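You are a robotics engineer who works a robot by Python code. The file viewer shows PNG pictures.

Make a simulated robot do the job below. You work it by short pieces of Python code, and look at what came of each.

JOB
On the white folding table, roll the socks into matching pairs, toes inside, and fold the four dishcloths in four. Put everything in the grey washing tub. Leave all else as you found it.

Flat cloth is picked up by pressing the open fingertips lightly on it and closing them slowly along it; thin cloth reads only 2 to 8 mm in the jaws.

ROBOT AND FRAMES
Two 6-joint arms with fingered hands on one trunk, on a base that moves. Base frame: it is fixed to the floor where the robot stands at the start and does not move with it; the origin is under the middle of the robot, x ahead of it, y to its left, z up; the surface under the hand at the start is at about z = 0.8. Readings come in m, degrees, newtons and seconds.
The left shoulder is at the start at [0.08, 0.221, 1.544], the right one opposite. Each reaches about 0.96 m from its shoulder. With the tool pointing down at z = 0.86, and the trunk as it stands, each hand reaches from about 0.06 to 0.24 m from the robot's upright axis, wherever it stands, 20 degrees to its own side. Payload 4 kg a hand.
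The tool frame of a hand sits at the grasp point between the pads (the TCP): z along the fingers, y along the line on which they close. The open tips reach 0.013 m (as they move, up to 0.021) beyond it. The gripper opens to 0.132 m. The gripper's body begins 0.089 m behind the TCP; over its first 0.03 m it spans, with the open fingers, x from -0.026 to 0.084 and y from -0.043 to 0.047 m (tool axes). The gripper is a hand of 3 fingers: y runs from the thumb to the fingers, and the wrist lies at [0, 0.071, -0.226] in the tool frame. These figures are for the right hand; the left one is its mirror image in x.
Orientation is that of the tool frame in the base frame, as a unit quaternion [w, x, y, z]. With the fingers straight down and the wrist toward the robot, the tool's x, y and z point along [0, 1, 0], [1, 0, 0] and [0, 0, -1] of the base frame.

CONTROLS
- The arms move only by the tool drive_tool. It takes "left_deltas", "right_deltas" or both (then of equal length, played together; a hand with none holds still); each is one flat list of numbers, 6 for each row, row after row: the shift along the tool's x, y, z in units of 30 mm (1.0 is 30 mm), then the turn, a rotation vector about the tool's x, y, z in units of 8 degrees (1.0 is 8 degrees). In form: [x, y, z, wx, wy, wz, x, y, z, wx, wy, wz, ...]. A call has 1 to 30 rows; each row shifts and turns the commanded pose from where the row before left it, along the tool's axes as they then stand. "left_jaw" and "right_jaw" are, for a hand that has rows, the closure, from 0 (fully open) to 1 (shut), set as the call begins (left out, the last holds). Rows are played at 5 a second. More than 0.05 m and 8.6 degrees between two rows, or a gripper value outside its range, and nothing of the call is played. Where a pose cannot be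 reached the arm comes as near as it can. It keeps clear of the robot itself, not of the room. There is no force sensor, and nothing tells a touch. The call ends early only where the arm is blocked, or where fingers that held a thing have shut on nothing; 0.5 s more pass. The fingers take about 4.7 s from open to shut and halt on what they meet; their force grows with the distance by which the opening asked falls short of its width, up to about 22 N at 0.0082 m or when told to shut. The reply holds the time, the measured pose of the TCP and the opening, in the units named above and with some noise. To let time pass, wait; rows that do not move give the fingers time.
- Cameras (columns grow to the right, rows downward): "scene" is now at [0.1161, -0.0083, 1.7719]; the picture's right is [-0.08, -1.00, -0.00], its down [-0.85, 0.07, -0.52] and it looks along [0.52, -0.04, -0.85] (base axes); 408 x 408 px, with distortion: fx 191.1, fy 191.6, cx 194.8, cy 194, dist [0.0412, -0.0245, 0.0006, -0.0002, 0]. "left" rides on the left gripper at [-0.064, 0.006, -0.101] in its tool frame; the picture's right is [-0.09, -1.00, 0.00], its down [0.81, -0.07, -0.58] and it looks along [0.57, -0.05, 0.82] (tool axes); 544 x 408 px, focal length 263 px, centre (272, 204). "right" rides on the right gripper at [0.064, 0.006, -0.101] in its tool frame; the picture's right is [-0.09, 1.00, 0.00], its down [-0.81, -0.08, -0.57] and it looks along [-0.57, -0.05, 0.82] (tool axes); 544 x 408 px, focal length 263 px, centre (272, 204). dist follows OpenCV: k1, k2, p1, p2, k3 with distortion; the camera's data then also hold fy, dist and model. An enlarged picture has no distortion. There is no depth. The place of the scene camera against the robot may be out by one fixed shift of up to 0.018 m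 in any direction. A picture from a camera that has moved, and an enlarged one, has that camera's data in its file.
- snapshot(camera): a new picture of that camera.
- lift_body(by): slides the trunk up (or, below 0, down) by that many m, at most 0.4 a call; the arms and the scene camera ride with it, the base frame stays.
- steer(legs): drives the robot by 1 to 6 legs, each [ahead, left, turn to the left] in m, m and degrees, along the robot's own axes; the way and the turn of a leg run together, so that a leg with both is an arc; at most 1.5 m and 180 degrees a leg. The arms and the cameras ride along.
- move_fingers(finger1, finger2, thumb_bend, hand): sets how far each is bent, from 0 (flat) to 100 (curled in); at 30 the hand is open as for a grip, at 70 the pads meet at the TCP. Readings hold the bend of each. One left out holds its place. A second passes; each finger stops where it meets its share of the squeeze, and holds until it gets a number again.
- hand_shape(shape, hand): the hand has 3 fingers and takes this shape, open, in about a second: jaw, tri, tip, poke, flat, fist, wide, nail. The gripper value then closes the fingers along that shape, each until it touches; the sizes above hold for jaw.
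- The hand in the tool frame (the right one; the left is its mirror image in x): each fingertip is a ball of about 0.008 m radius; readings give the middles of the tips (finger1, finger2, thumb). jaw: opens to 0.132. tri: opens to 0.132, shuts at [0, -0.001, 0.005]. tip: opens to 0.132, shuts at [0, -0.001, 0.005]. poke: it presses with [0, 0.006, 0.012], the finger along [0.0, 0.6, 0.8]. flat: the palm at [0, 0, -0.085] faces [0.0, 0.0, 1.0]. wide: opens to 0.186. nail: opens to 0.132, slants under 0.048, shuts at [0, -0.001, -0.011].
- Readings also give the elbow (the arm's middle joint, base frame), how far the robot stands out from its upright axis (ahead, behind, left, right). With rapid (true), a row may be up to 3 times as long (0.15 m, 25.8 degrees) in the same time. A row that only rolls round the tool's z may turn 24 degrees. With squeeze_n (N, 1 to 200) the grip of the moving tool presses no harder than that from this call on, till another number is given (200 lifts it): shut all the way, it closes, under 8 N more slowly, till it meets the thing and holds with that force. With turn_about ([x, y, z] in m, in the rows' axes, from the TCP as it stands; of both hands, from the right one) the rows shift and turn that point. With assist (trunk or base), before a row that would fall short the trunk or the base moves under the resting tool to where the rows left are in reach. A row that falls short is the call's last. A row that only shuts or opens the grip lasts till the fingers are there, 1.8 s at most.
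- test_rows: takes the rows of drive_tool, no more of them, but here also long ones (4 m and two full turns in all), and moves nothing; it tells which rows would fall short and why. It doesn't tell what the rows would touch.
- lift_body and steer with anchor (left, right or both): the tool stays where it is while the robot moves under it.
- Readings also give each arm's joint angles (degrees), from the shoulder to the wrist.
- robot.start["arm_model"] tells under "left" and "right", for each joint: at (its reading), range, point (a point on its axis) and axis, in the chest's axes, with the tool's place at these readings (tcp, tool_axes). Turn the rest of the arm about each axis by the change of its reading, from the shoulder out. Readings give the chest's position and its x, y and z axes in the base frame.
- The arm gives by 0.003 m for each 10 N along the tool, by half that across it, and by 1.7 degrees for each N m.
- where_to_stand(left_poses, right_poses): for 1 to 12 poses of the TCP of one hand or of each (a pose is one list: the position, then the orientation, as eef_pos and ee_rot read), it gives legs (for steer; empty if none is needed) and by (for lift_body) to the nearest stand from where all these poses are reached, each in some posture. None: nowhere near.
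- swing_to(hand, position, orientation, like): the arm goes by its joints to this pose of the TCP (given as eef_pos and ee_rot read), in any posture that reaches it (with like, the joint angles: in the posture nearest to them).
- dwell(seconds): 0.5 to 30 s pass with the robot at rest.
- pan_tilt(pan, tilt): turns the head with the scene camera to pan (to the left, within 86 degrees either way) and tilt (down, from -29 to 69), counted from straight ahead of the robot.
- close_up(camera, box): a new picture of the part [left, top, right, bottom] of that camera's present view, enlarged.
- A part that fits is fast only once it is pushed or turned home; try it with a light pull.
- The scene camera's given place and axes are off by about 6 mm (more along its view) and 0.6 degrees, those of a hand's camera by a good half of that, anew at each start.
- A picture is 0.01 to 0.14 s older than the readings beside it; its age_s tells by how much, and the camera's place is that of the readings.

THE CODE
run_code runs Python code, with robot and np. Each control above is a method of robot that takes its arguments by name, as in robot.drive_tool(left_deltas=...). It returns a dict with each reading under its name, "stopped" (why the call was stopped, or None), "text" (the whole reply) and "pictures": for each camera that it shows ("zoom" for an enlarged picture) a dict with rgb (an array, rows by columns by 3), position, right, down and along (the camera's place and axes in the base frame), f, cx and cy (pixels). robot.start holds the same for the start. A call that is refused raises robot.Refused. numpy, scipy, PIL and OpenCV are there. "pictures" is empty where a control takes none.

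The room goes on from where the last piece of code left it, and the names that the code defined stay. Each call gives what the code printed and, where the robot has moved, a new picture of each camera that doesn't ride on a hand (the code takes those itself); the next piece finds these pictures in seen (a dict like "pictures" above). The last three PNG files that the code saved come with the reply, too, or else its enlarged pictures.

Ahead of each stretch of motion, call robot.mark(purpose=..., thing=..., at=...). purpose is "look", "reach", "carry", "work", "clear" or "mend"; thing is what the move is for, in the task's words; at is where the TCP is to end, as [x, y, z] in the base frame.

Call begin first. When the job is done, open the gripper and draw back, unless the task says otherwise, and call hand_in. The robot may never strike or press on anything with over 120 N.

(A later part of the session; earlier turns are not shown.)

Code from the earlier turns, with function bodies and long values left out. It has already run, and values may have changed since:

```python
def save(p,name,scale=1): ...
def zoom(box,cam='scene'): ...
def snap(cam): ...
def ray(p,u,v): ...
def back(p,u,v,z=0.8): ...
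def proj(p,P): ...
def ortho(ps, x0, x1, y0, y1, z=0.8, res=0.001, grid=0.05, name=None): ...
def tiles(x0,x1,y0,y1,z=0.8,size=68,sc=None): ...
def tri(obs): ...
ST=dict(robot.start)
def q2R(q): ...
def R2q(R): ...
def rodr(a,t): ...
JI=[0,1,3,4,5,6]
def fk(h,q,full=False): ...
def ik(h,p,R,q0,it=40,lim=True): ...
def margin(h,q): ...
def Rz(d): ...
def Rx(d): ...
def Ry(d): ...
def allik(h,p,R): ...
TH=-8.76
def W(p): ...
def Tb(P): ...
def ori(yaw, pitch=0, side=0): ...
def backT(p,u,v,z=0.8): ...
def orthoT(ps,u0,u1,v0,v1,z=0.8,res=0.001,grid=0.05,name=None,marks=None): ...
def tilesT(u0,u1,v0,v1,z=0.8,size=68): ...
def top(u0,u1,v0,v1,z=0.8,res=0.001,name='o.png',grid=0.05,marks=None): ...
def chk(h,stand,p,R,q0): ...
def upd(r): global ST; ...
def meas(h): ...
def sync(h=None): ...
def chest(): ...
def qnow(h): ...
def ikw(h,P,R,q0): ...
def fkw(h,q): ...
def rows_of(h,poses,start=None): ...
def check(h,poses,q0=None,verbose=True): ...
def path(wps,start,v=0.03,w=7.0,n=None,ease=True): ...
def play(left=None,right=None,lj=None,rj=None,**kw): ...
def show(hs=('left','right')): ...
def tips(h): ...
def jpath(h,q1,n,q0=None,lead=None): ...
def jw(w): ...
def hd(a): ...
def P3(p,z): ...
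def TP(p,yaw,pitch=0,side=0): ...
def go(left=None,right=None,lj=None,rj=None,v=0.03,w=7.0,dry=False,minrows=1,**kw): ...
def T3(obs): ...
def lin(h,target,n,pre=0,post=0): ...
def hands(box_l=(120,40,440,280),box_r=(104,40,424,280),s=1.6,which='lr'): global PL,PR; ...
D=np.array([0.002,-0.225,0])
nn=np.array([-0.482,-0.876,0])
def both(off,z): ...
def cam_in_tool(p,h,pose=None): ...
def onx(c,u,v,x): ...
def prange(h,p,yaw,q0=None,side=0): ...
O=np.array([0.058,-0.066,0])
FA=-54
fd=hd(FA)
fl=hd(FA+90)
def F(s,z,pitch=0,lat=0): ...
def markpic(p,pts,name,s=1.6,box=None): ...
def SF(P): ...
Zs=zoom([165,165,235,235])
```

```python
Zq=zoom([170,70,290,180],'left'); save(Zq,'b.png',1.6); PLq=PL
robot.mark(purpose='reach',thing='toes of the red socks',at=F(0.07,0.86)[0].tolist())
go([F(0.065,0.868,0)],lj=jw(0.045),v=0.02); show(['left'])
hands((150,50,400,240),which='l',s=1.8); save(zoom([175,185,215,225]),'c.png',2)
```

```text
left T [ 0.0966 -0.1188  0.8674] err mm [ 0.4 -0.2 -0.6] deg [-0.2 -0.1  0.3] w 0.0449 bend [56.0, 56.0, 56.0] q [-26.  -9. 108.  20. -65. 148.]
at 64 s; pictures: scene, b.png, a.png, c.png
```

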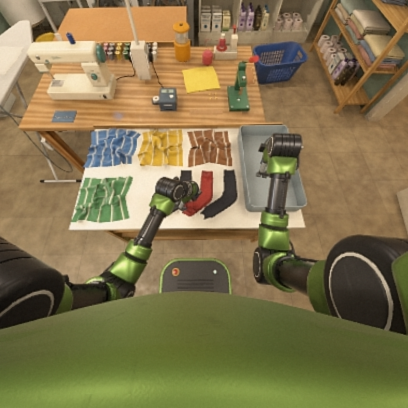

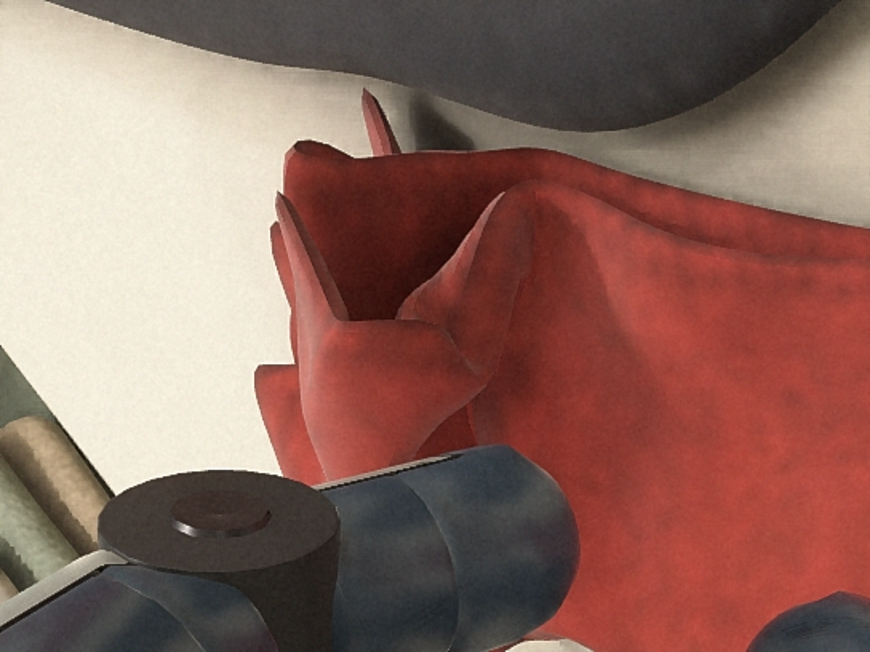

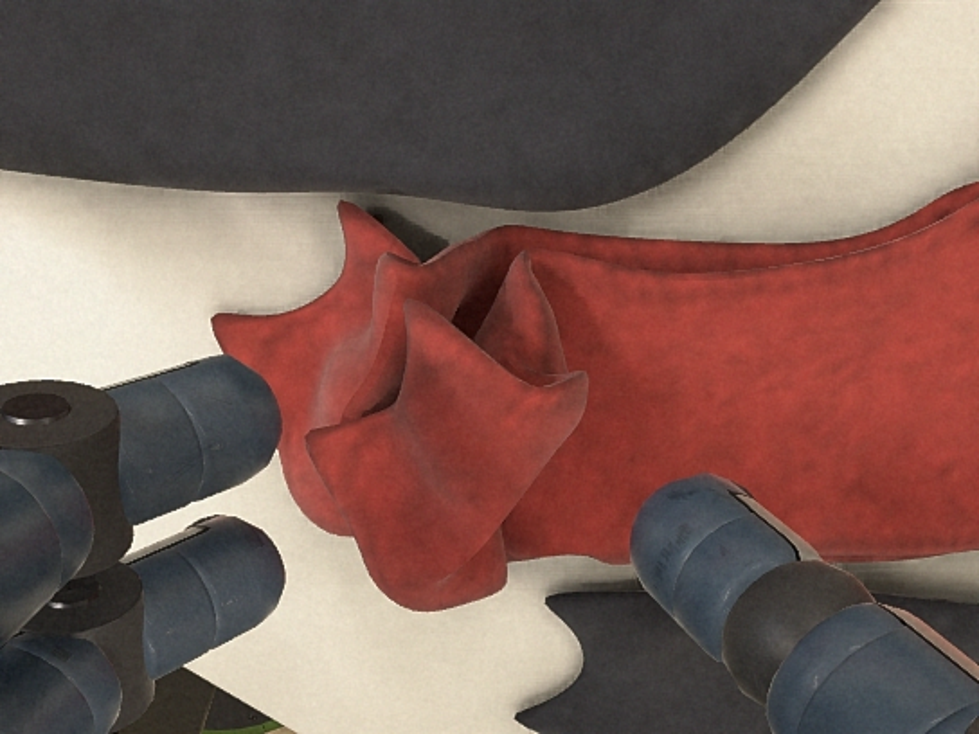

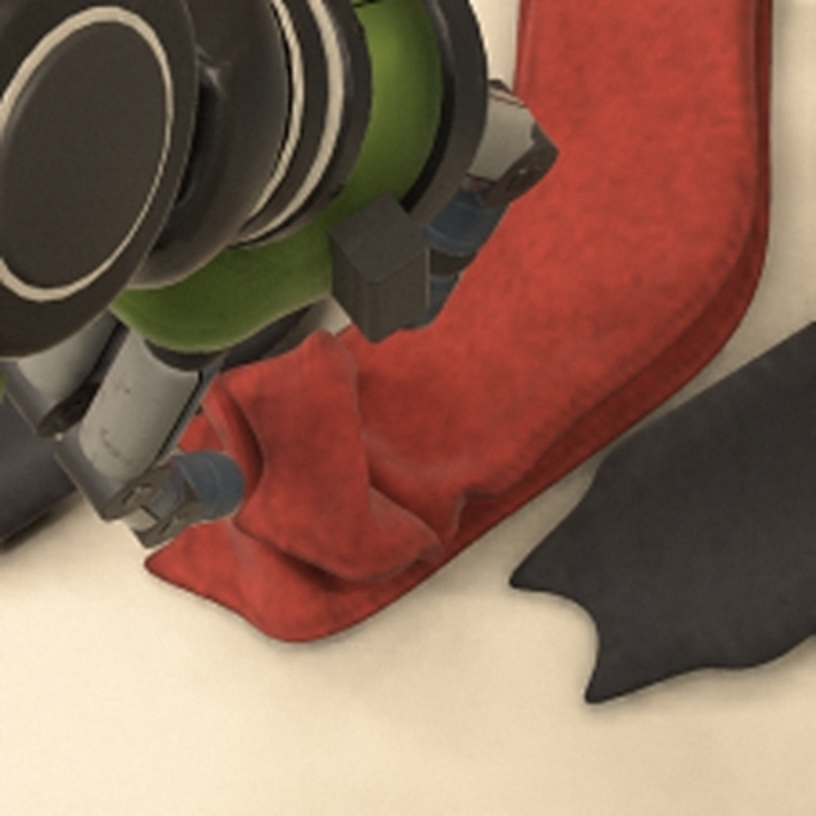

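```python
Zw=zoom([150,50,400,240],'left')
pairs={'top horn far':((278,193),(406,300)),'top kink1':((345,320),(545,385)),'top kink2':((488,378),(585,375)),'top kink3':((505,195),(527,255)),'bot horn far':((365,90),(343,203)),'bot kink1':((375,155),(420,262)),'bot top':((300,145),(385,255)),'bot kink3':((540,150),(505,227))}
for k,(a,b) in pairs.items():
    X,e=T3([(Zq,a[0]/1.6,a[1]/1.6),(Zw,b[0]/1.8,b[1]/1.8)]); print(k,SF(X),e)
print('bot horn near',SF(backT(Zw,213/1.8,318/1.8,0.803)))
import shutil,sys; print(shutil.which('gcc'),shutil.which('cc'),sys.version)
```

```text
top horn far [0.0533 0.0174 0.8308] [0.4 0.4]
top kink1 [0.0729 0.0107 0.8405] [0.5 0.5]
top kink2 [0.0803 0.005  0.8262] [2.2 2.2]
top kink3 [0.0704 0.019  0.8128] [1.1 1.1]
bot horn far [0.0418 0.0231 0.8056] [0.3 0.3]
bot kink1 [0.0544 0.0192 0.8172] [0.2 0.2]
bot top [0.0497 0.021  0.8239] [0.6 0.6]
bot kink3 [0.0671 0.021  0.8029] [0.3 0.3]
bot horn near [0.0201 0.0022 0.803 ]
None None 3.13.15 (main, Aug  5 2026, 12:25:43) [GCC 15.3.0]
at 64 s; pictures: 129_zoom.png
```

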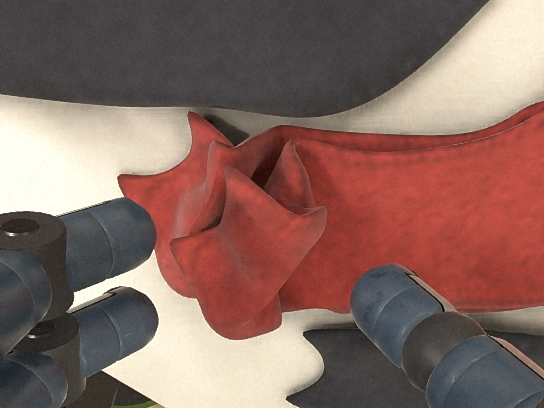

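```python
print('top near horn',SF(backT(Zw,308/1.8,435/1.8,0.825)))
def FT(s,z,pitch,w,lat=0,tip='f'):
    R=ori(FA+180,pitch); off=np.array([0,w/2+0.008,0.005]) if tip=='f' else np.array([0,-w/2-0.009,0.004])
    return (W(P3(O+s*fd+lat*fl,z))-R@off,R)
robot.mark(purpose='mend',thing='toes of the red socks',at=FT(0.01,0.812,25,0.025,0.006)[0].tolist())
go([FT(0.056,0.853,25,0.025,0.006)],lj=jw(0.025),v=0.015)
go([FT(0.052,0.832,25,0.025,0.006),FT(0.036,0.8135,25,0.025,0.006)],v=0.008); show(['left'])
hands((150,50,400,240),which='l',s=1.8)
```

```text
top near horn [ 0.0389 -0.0068  0.825 ]
left T [ 0.0938 -0.1059  0.8264] err mm [ 0.1 -1.  -0.3] deg [-0. -0. -0.] w 0.0238 bend [64.0, 63.0, 63.0] q [-13. -20. 102.  61. -43. 107.]
at 69 s; pictures: scene, a.png
```

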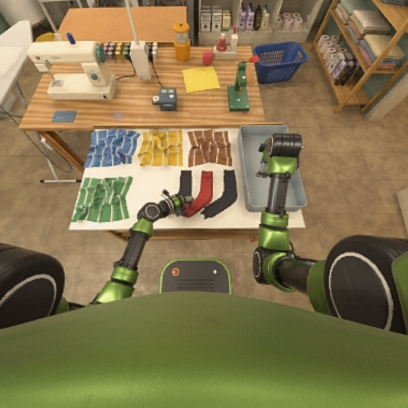

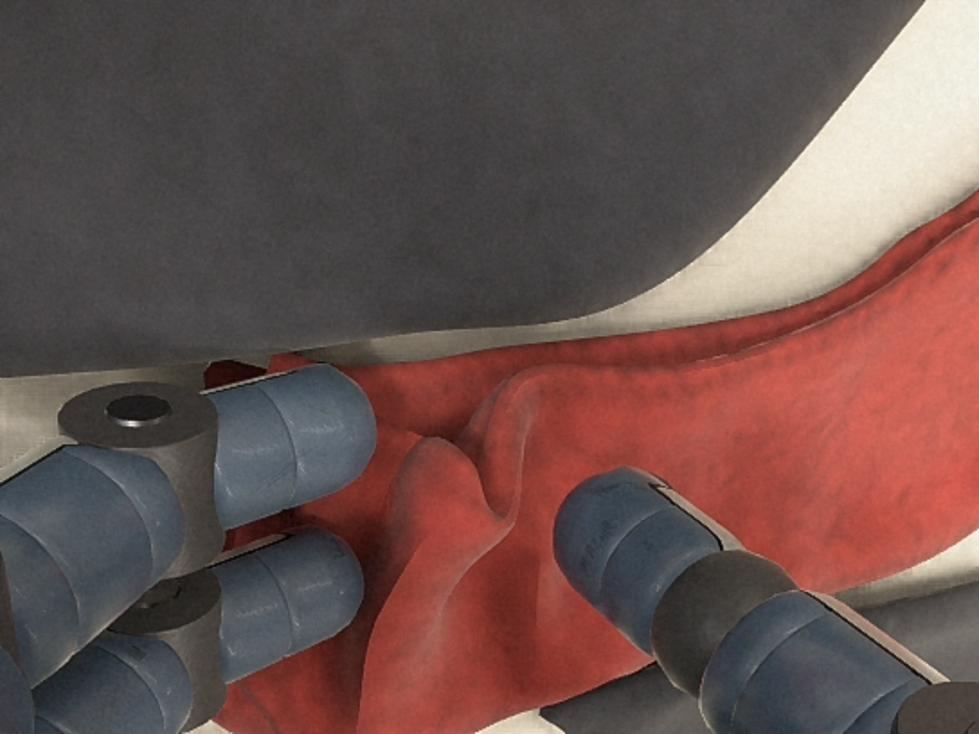

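```python
go([FT(0.010,0.8125,25,0.025,0.004)],v=0.008); show(['left'])
hands((130,50,400,250),which='l',s=1.8); save(zoom([175,185,215,225]),'c.png',2)
```

```text
left T [ 0.0771 -0.086   0.8263] err mm [ 0.3 -0.9  0.6] deg [-0. -0. -0.] w 0.0242 bend [63.0, 63.0, 63.0] q [ -9. -23. 104.  63. -46. 103.]
at 70 s; pictures: scene, a.png, c.png
```

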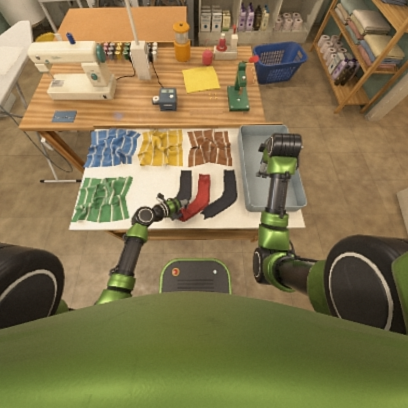

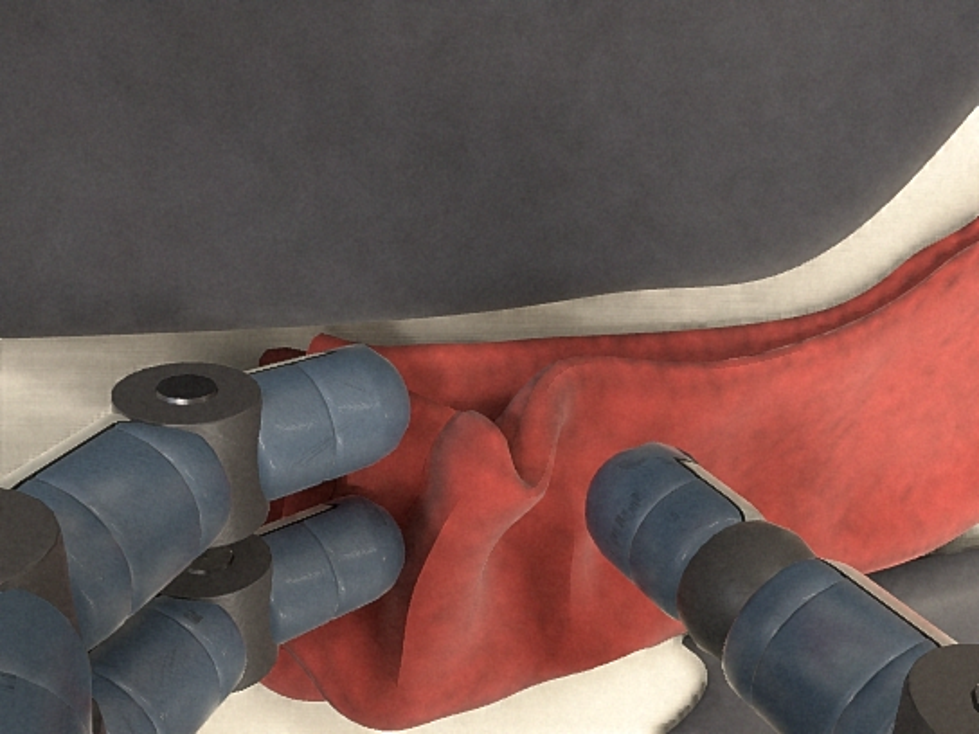

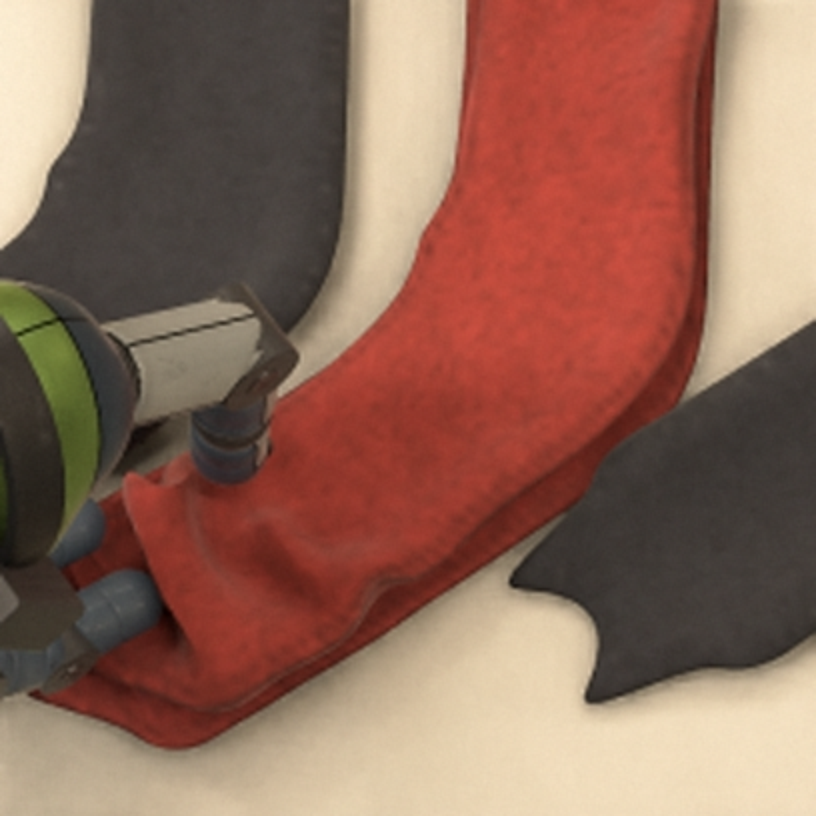

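```python
toe2=np.array([0.0505,0.050,0]); fd2=hd(-57)
gL=toe2+0.040*fd2; gR=np.array([0.270,-0.096,0])
robot.mark(purpose='reach',thing='dark sock',at=W(P3(gL,0.815)).tolist())
go([TP((0.077,-0.08,0.86),126,18),TP(P3(gL+np.array([0,-0.02,0]),0.865),124,3),TP(P3(gL,0.845),123)],[TP((0.24,-0.27,0.955),175),TP((0.268,-0.12,0.88),180),TP(P3(gR,0.845),180)],lj=jw(0.032),rj=jw(0.032)); show()
PL=snap('left');PR=snap('right')
orthoT(PL,0.0,0.2,-0.14,0.10,z=0.803,res=0.0004,grid=0.02,name='a.png',marks=tips('left'))
orthoT(PR,0.15,0.35,-0.22,0.0,z=0.803,res=0.0004,grid=0.02,name='b.png',marks=tips('right'))
top(0.0,0.35,-0.4,0.1,z=0.802,res=0.0006);
```

```text
left T [0.0716 0.0165 0.8441] err mm [-0.7  0.  -0.9] deg [ 0.  -0.1  0. ] w 0.0313 bend [60.0, 60.0, 61.0] q [ -1. -17. 112.  34. -73. 120.]
right T [ 0.2687 -0.0954  0.8454] err mm [-1.3  0.6  0.4] deg [-0.3  0.2  0.2] w 0.0305 bend [60.0, 60.0, 61.0] q [ -32.   21.   68.  -24.  -56. -141.]
at 73 s; pictures: scene, a.png, b.png, o.png
```

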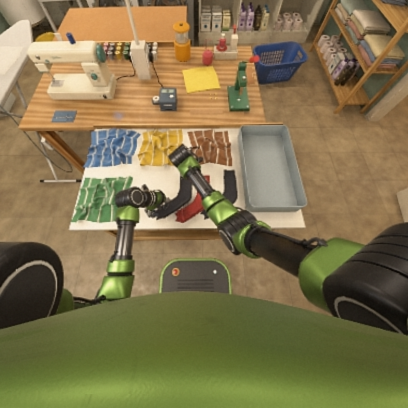

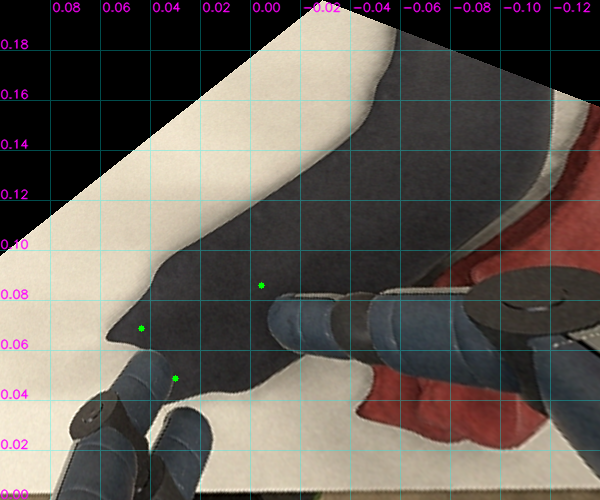

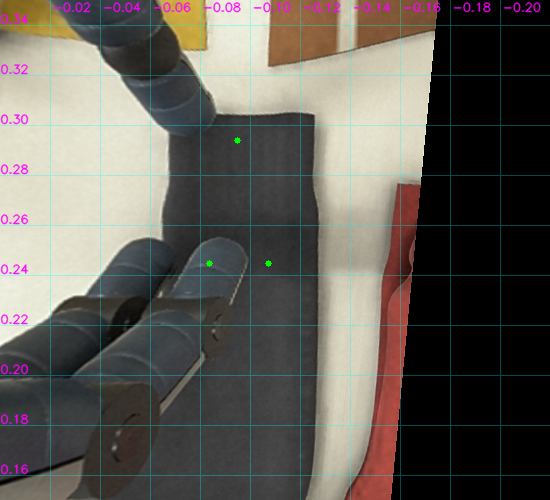

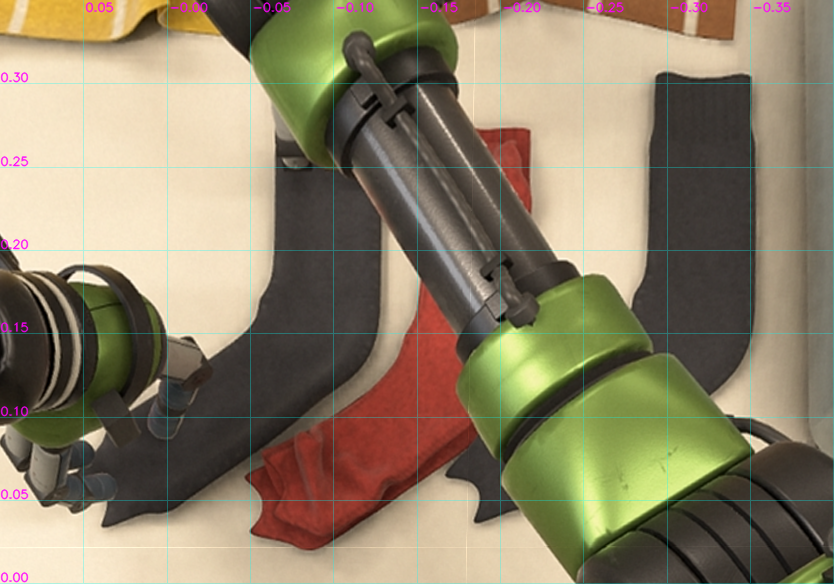

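```python
YL,YR=121,172
gL2=gL+0.014*hd(YL-180); gR2=gR+0.014*hd(YR)
def both(off,z): return TP(P3(gL2+off,z),YL),TP(P3(gR2+off,z),YR)
for off,z in [(D+0.03*nn,0.88),(D,0.82)]:
    for h,t in zip(('left','right'),both(off,z)):
        q,e=ikw(h,*t,qnow(h)); print(h,np.round(q[JI]),round(e,4))
```

```text
left [-45.  -0. 101.  10. -63. 164.] 0.0
right [  -4.    5.   95.   -8.  -61. -167.] 0.0
left [-40.  -1.  93.  15. -54. 156.] 0.0
right [  -7.    8.   82.  -12.  -51. -161.] 0.0001
at 73 s; pictures: none, as the robot has not moved
```

```python
go([TP(P3(gL,0.822),YL),TP(P3(gL,0.8145),YL)],[TP(P3(gR,0.822),YR),TP(P3(gR,0.8145),YR)],v=0.008,w=3); show()
play(lin('left',both(0,0.8145)[0],5,post=2),lin('right',both(0,0.8145)[1],5,post=2),lj=1,rj=1); show()
robot.mark(purpose='carry',thing='dark sock',at=W(P3(gL2+D,0.822)).tolist())
w=[both(0.012*nn,0.86),both(0.04*nn,0.90),both(0.5*D,0.912)]
go([a[0] for a in w],[a[1] for a in w],v=0.025); show()
hands(None,None,s=1.3)
```

```text
left T [0.0724 0.016  0.8156] err mm [ 0.1 -0.4  1.1] deg [ 0.1  0.  -0. ] w 0.0324 bend [60.0, 61.0, 60.0] q [ -0. -16. 106.  36. -70. 115.]
right T [ 0.2694 -0.0955  0.8163] err mm [-0.6  0.5  1.8] deg [-0.1  0.2 -0.2] w 0.0309 bend [60.0, 60.0, 60.0] q [ -32.   23.   60.  -31.  -55. -128.]
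left T [0.0794 0.0046 0.8161] err mm [-0.1  0.2  1.6] deg [ 0.  -0.1 -0.1] w 0.0 bend [71.0, 71.0, 70.0] q [ -3. -15. 105.  35. -69. 117.]
right T [ 0.2544 -0.0931  0.817 ] err mm [-1.8  0.9  2.5] deg [-0.1  0.2 -0.2] w 0.0 bend [71.0, 71.0, 70.0] q [ -34.   21.   63.  -31.  -56. -128.]
left T [ 0.0799 -0.1086  0.9111] err mm [-0.6 -0.6 -0.9] deg [-0.1  0.1 -0. ] w 0.0 bend [71.0, 71.0, 70.0] q [-24. -10. 117.  22. -74. 146.]
right T [ 0.256  -0.2069  0.9121] err mm [-1.1 -0.4  0.1] deg [ 0.   0.  -0.2] w 0.0 bend [71.0, 71.0, 70.0] q [ -21.   12.   93.  -20.  -69. -150.]
at 81 s; pictures: scene, a.png, b.png
```

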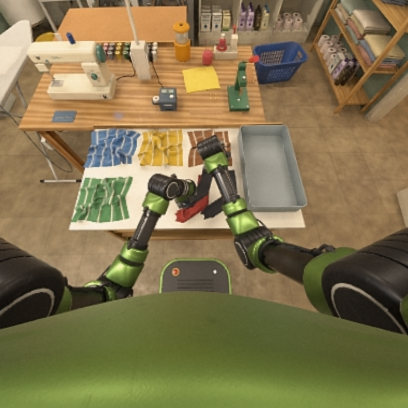

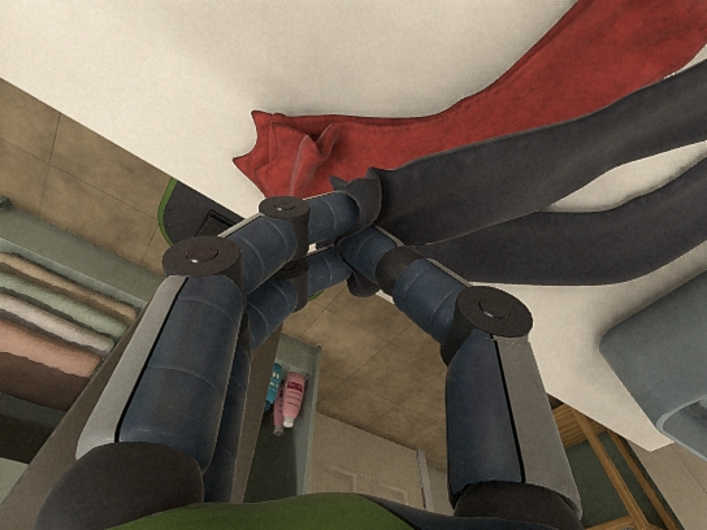

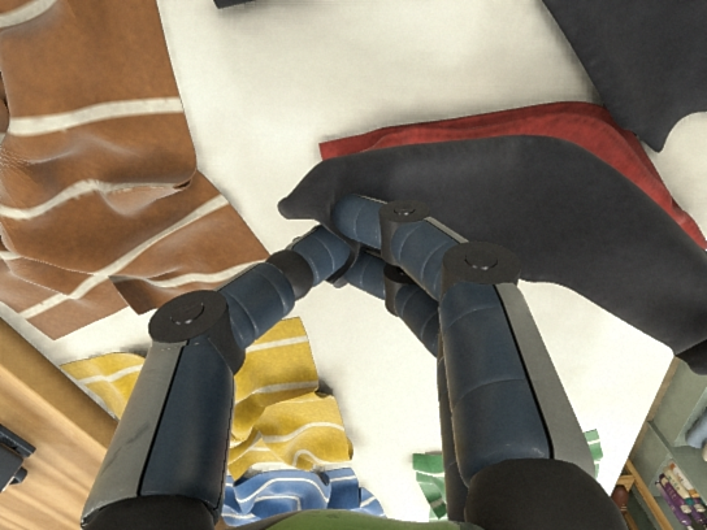

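```python
w=[both(D+0.030*nn,0.885),both(D+0.027*nn,0.856),both(D+0.012*nn,0.835),both(D+0.002*nn,0.8225)]
go([a[0] for a in w],[a[1] for a in w],v=0.02); show()
robot.mark(purpose='clear',thing='dark sock',at=W(P3(gL+D,0.86)).tolist())
play(lin('left',TP(P3(gL+D+0.002*nn,0.8235),YL),5,post=1),lin('right',TP(P3(gR+D+0.002*nn,0.8235),YR),5,post=1),lj=jw(0.032),rj=jw(0.032)); show()
go([TP(P3(gL+D,0.86),YL)],[TP(P3(gR+D,0.87),YR)],v=0.02)
hands(None,None,s=1.3)
```

```text
left T [ 0.0801 -0.2234  0.8222] err mm [-0.5 -1.1 -0.3] deg [-0.1  0.1 -0.1] w 0.0 bend [71.0, 71.0, 70.0] q [-41.  -2.  94.  14. -54. 157.]
right T [ 0.2566 -0.3215  0.8226] err mm [-0.6 -0.7  0.1] deg [-0.2  0.  -0.2] w 0.0 bend [71.0, 71.0, 70.0] q [  -7.    7.   84.  -12.  -52. -161.]
left T [ 0.0731 -0.2113  0.8223] err mm [-0.2 -1.  -1.2] deg [-0.1  0.1 -0. ] w 0.0307 bend [61.0, 61.0, 61.0] q [-40.  -4.  96.  15. -55. 156.]
right T [ 0.2703 -0.3234  0.8234] err mm [-0.7 -0.7 -0.1] deg [ 0.   0.  -0.2] w 0.0336 bend [60.0, 60.0, 60.0] q [  -6.    9.   81.  -12.  -52. -162.]
at 90 s; pictures: scene, a.png, b.png
```

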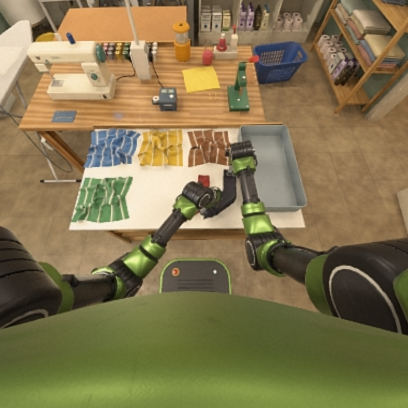

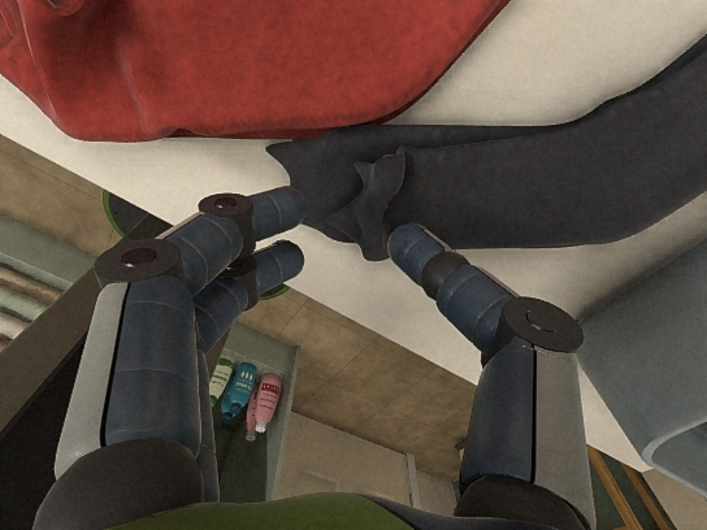

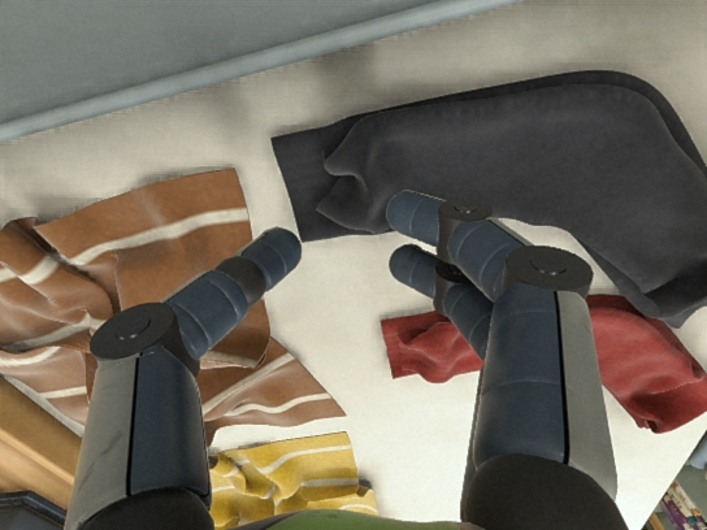

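```python
qRn=np.array([-10,5,0,85,40,-70,90.]); qRp=np.array([-10,5,0,85,-40,-70,-90.]); qLp=np.array([0,0,0,90,40,-70,100.])
for p,yaw in [((0.2,-0.14,0.83),117),((0.17,-0.08,0.83),117),((0.15,-0.03,0.83),90),((0.17,0.03,0.83),63),((0.2,0.08,0.83),63),((0.17,0.03,0.83),80)]:
    print(p,yaw,'left',prange('left',p,yaw,qLp),'right same',prange('right',p,yaw,qRp),'right opp',prange('right',p,yaw-180,qRn))
for z in (1.0,1.1):
  for yaw in (90,115):
    for pitch in (0,20,40,60):
        q,e=ikw('left',*TP((0.2,0.08,z),yaw,pitch),qLp); print(z,yaw,pitch,np.round(q[JI]),round(e,3))
```

```text
(0.2, -0.14, 0.83) 117 left [75, -45] right same [35, -70] right opp [35, -70]
(0.17, -0.08, 0.83) 117 left [80, -55] right same [30, -75] right opp [40, -65]
(0.15, -0.03, 0.83) 90 left [60, -80] right same [10, -90] right opp [65, -45]
(0.17, 0.03, 0.83) 63 left [5, -90] right same [None, None] right opp [70, -25]
(0.2, 0.08, 0.83) 63 left [0, -90] right same [None, None] right opp [65, -10]
(0.17, 0.03, 0.83) 80 left [35, -90] right same [None, None] right opp [65, -25]
1.0 90 0 [   9.   14.  104.   45. -115.  103.] 0.014
1.0 90 20 [  18.   15.   97.   66. -115.  101.] 0.005
1.0 90 40 [  24.   16.   85.   84. -115.   97.] 0.004
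1.0 90 60 [  28.   19.   68.  100. -115.   92.] 0.019
1.0 115 0 [   9.   10.  110.   39. -103.  121.] 0.0
1.0 115 20 [ 19.   6. 109.  60. -97. 114.] 0.0
1.0 115 40 [ 27.   3. 101.  81. -94. 104.] 0.0
1.0 115 60 [ 32.   3.  89. 100. -96.  93.] 0.0
1.1 90 0 [  10.   22.  112.   53. -115.  117.] 0.084
1.1 90 20 [  18.   21.  106.   74. -115.  118.] 0.041
1.1 90 40 [  24.   19.   97.   92. -115.  115.] 0.008
1.1 90 60 [  28.   19.   85.  108. -114.  110.] 0.0
1.1 115 0 [   9.   18.  118.   43. -115.  132.] 0.003
1.1 115 20 [  19.   12.  118.   63. -105.  129.] 0.0
1.1 115 40 [ 27.   8. 113.  82. -97. 120.] 0.0
1.1 115 60 [ 32.   4. 104. 101. -93. 109.] 0.0
at 90 s; pictures: none, as the robot has not moved
```

```python
import copy
def with_chest(u,v,z,fn,head=0):
    old=(ST['chest position'],ST['chest axes'])
    ST['chest position']=W((u,v,z)).tolist(); ST['chest axes']=Rz(TH+head).T.tolist()
    try: return fn()
    finally: ST['chest position'],ST['chest axes']=old
def tab():
    for p,yaw in [((0.24,-0.12,0.83),130),((0.2,-0.08,0.83),130),((0.16,-0.03,0.83),103),((0.16,0.03,0.83),76),((0.18,0.08,0.83),76)]:
        print('  ',p,yaw,'left',prange('left',p,yaw,qLp),'right opp',prange('right',p,yaw-180,qRn))
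for c in [(-0.316,-0.142,1.45),(-0.316,-0.142,1.52),(-0.316,-0.142,1.58),(-0.316,-0.05,1.52),(-0.316,0.0,1.52)]:
    print(c); with_chest(*c,tab)
```

```text
(-0.316, -0.142, 1.45)
   (0.24, -0.12, 0.83) 130 left [75, -35] right opp [15, -70]
   (0.2, -0.08, 0.83) 130 left [80, -50] right opp [25, -70]
   (0.16, -0.03, 0.83) 103 left [70, -70] right opp [55, -45]
   (0.16, 0.03, 0.83) 76 left [25, -90] right opp [70, -30]
   (0.18, 0.08, 0.83) 76 left [15, -90] right opp [60, -15]
(-0.316, -0.142, 1.52)
   (0.24, -0.12, 0.83) 130 left [60, -25] right opp [None, None]
   (0.2, -0.08, 0.83) 130 left [65, -35] right opp [5, -50]
   (0.16, -0.03, 0.83) 103 left [55, -55] right opp [35, -30]
   (0.16, 0.03, 0.83) 76 left [35, -75] right opp [50, -15]
   (0.18, 0.08, 0.83) 76 left [25, -80] right opp [40, 0]
(-0.316, -0.142, 1.58)
   (0.24, -0.12, 0.83) 130 left [40, -10] right opp [None, None]
   (0.2, -0.08, 0.83) 130 left [45, -25] right opp [None, None]
   (0.16, -0.03, 0.83) 103 left [40, -45] right opp [5, -5]
   (0.16, 0.03, 0.83) 76 left [20, -60] right opp [None, None]
   (0.18, 0.08, 0.83) 76 left [10, -65] right opp [None, None]
(-0.316, -0.05, 1.52)
   (0.24, -0.12, 0.83) 130 left [55, -15] right opp [5, -70]
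   (0.2, -0.08, 0.83) 130 left [60, -30] right opp [10, -70]
   (0.16, -0.03, 0.83) 103 left [55, -45] right opp [40, -50]
   (0.16, 0.03, 0.83) 76 left [40, -65] right opp [55, -30]
   (0.18, 0.08, 0.83) 76 left [30, -70] right opp [50, -20]
(-0.316, 0.0, 1.52)
   (0.24, -0.12, 0.83) 130 left [50, -5] right opp [5, -75]
   (0.2, -0.08, 0.83) 130 left [60, -20] right opp [15, -75]
   (0.16, -0.03, 0.83) 103 left [55, -40] right opp [40, -60]
   (0.16, 0.03, 0.83) 76 left [40, -60] right opp [55, -40]
   (0.18, 0.08, 0.83) 76 left [35, -60] right opp [50, -30]
at 90 s; pictures: none, as the robot has not moved
```

```python
O=np.array([0.044,-0.051,0]); FA=-60; fd=hd(FA); fl=hd(FA+90)
robot.mark(purpose='reach',thing='toes of the red socks',at=F(0.036,0.816)[0].tolist())
go([F(0.06,0.865),F(0.036,0.845)],[TP((0.25,-0.35,0.95),165),TP((0.2,-0.44,0.99),140)],lj=jw(0.036)); show()
Zl=zoom([140,60,400,260],'left'); markpic(Zl,[P3(t,0.804) for t in tips('left')],'a.png')
PL=snap('left'); orthoT(PL,0.0,0.16,-0.18,0.0,z=0.803,res=0.0003,grid=0.02,name='b.png',marks=tips('left'));
```

```text
left T [ 0.062  -0.0831  0.8444] err mm [-0.  -1.  -0.6] deg [-0.2 -0.2  0.3] w 0.0351 bend [59.0, 59.0, 59.0] q [-21. -15. 110.  26. -65. 136.]
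right T [ 0.199  -0.4406  0.99  ] err mm [-1.  -0.6  0. ] deg [-0.4 -0.  -0.1] w 0.0337 bend [60.0, 60.0, 60.0] q [   5.    5.  115.  -22.  -86. -150.]
at 92 s; pictures: scene, a.png, b.png
```

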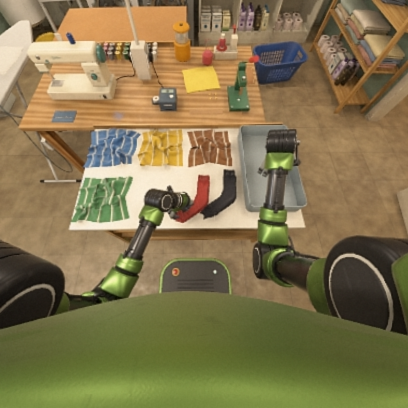

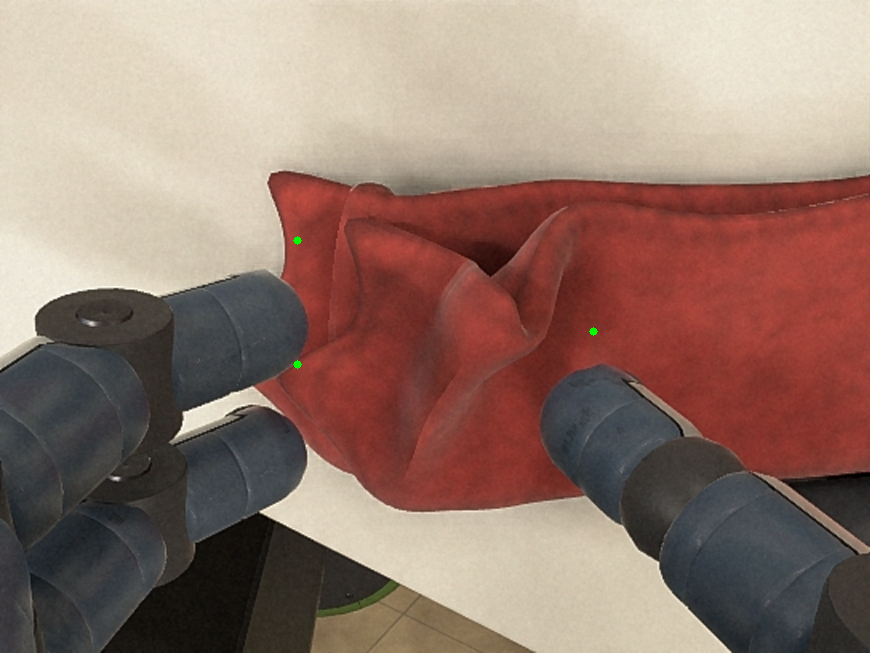

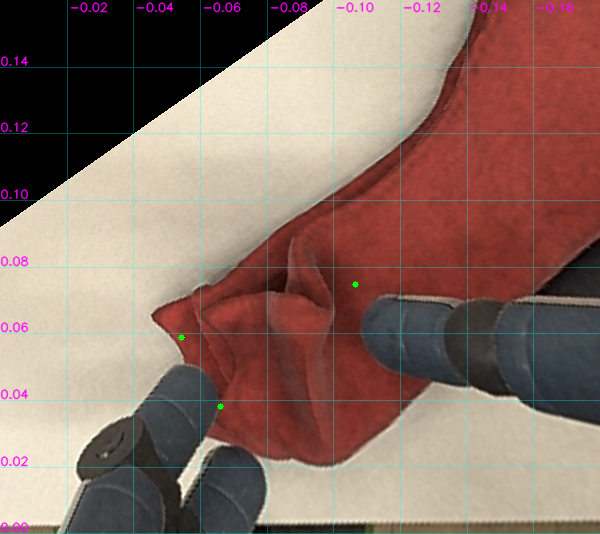

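```python
go([F(0.039,0.825),F(0.039,0.8152)],v=0.01); show(['left'])
play(lin('left',F(0.055,0.8152),6,post=2),lj=1); show(['left'])
save(zoom([140,60,400,260],'left'),'b.png',1.6)
robot.mark(purpose='work',thing='roll the red socks from the toes',at=W((0.28,-0.14,0.835)).tolist())
go([TP((0.085,-0.10,0.87),120,3),TP((0.115,-0.10,0.96),120,12)],v=0.022); show(['left'])
hands(None,None,s=1.3,which='l'); save(zoom([150,150,240,240]),'c.png',2)
```

```text
left T [ 0.064  -0.0863  0.817 ] err mm [ 0.5 -1.5  1.8] deg [ 0.1 -0.3  0.3] w 0.0355 bend [59.0, 59.0, 59.0] q [-21. -15. 105.  28. -60. 134.]
left T [ 0.072  -0.1001  0.8175] err mm [ 0.5 -1.5  2.3] deg [ 0.  -0.2  0.3] w 0.0 bend [70.0, 71.0, 69.0] q [-23. -13. 104.  26. -60. 136.]
left T [ 0.1144 -0.102   0.9602] err mm [-0.6 -2.   0.2] deg [-0.2  0.   0.3] w 0.0 bend [71.0, 71.0, 68.0] q [-15. -10. 122.  35. -74. 137.]
at 98 s; pictures: scene, b.png, a.png, c.png
```

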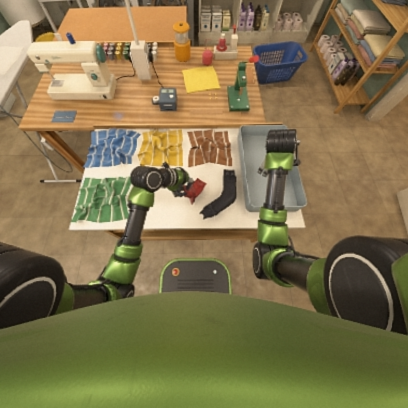

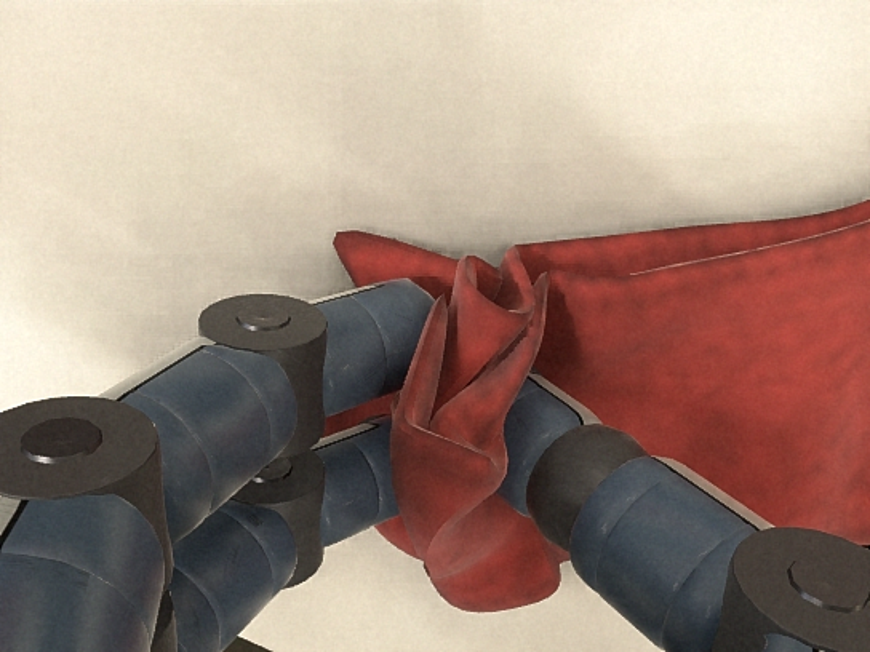

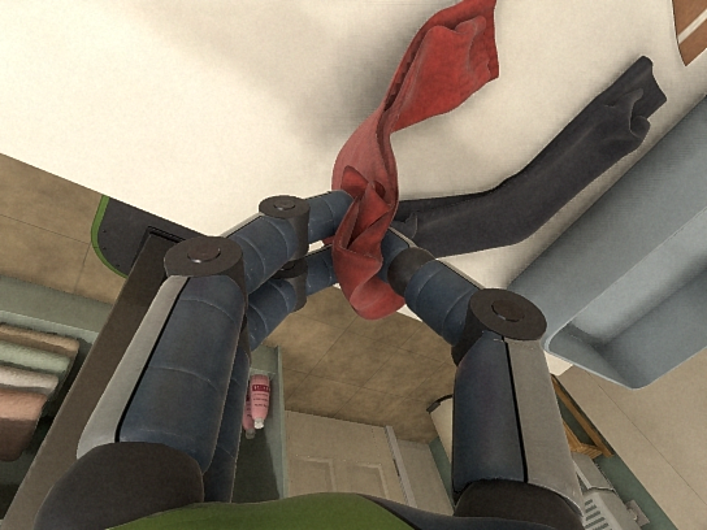

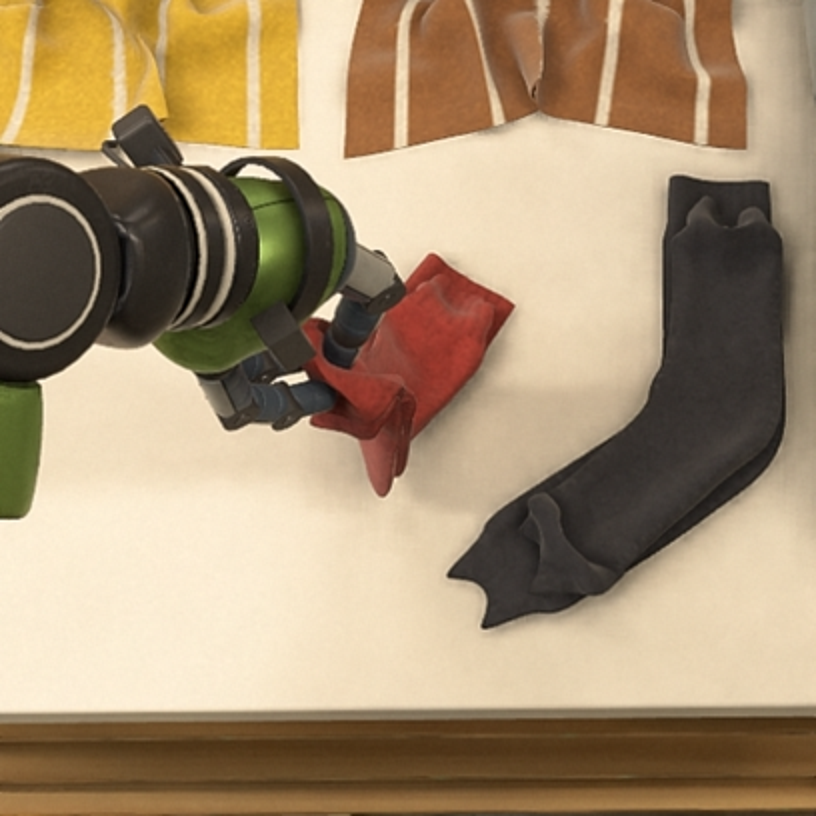

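```python
go([TP((0.14,-0.06,1.06),120,25),TP((0.15,0.02,1.105),120,35),TP((0.15,0.075,1.10),120,38)],v=0.025); show(['left'])
hands(None,None,s=1.3); save(zoom([110,130,220,240]),'c.png',2)
```

```text
left T [0.1498 0.0739 1.1004] err mm [-0.2 -1.1  0.4] deg [0. 0. 0.] w 0.0 bend [71.0, 72.0, 68.0] q [ 30.  -2. 126.  80. -96. 124.]
at 102 s; pictures: scene, a.png, b.png, c.png
```

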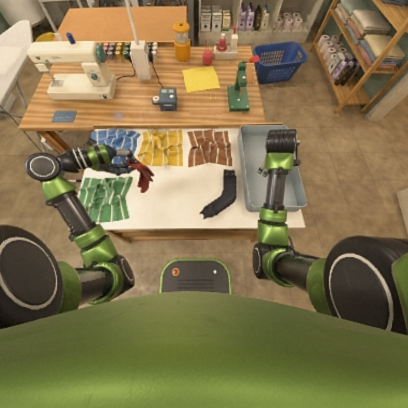

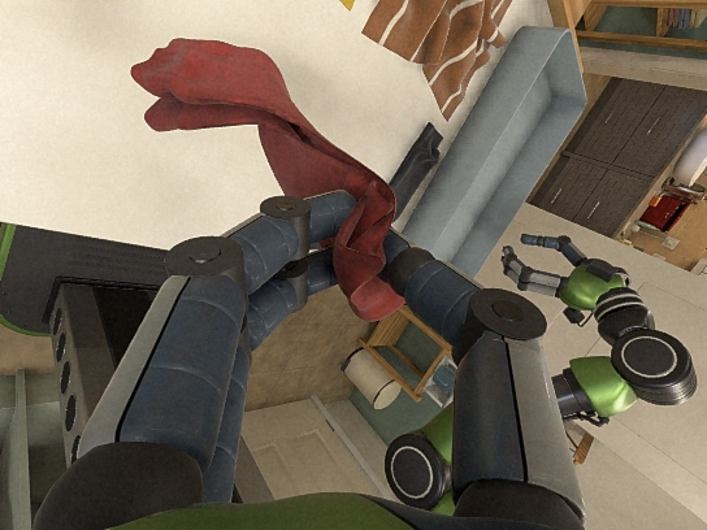

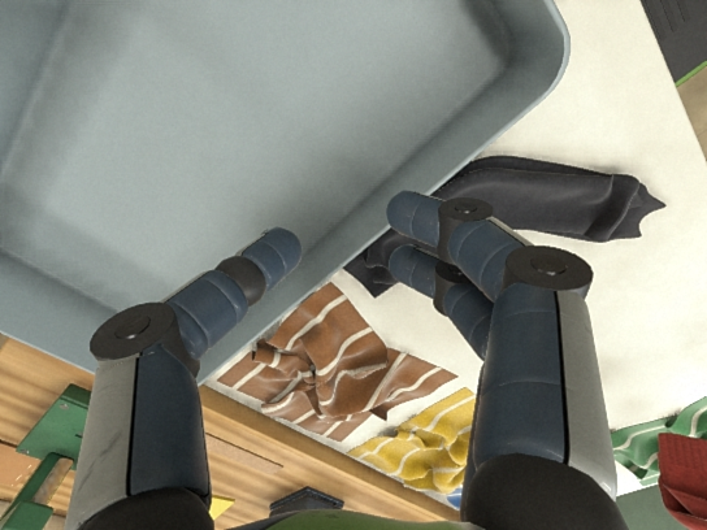

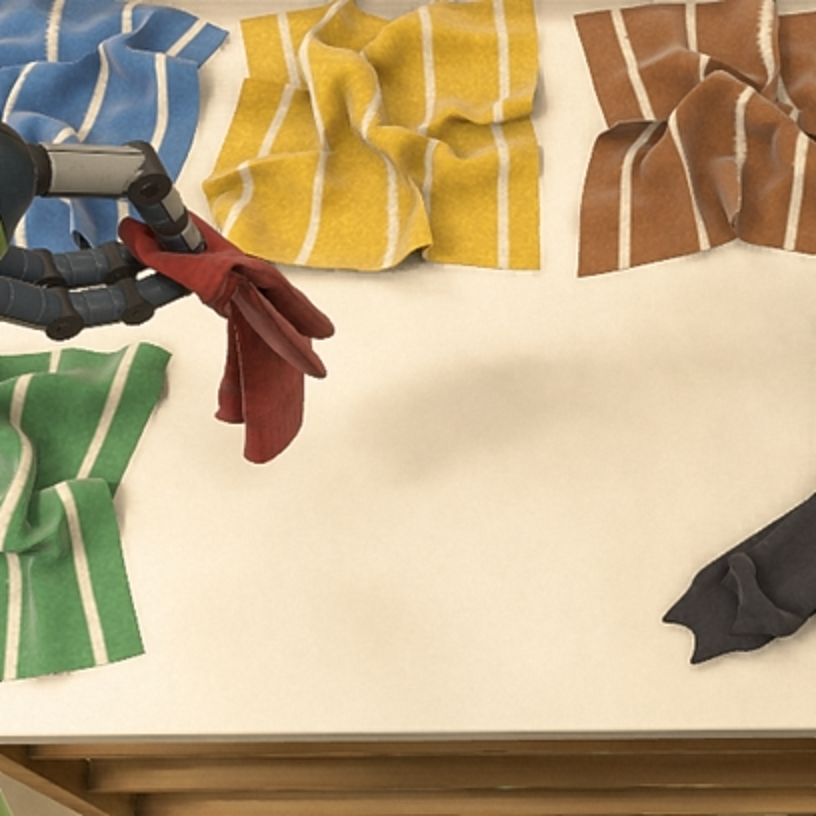

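```python
Z1=zoom([130,155,165,200]); save(Z1,'a.png',2)
Z2=zoom([80,10,330,200],'left'); save(Z2,'b.png',1.6)
Z3=zoom([444,310,544,408],'right'); save(Z3,'c.png',1.6)
for (u,v),z in [((325,360),0.97),((260,460),0.84),((220,415),0.84),((302,425),0.84)]:
    print(backT(zoom([110,130,220,240]),u/2,v/2,z))
```

```text
[0.1619 0.0263 0.97  ]
[0.1599 0.0928 0.84  ]
[0.1919 0.122  0.84  ]
[0.1848 0.0683 0.84  ]
at 105 s; pictures: a.png, b.png, c.png
```

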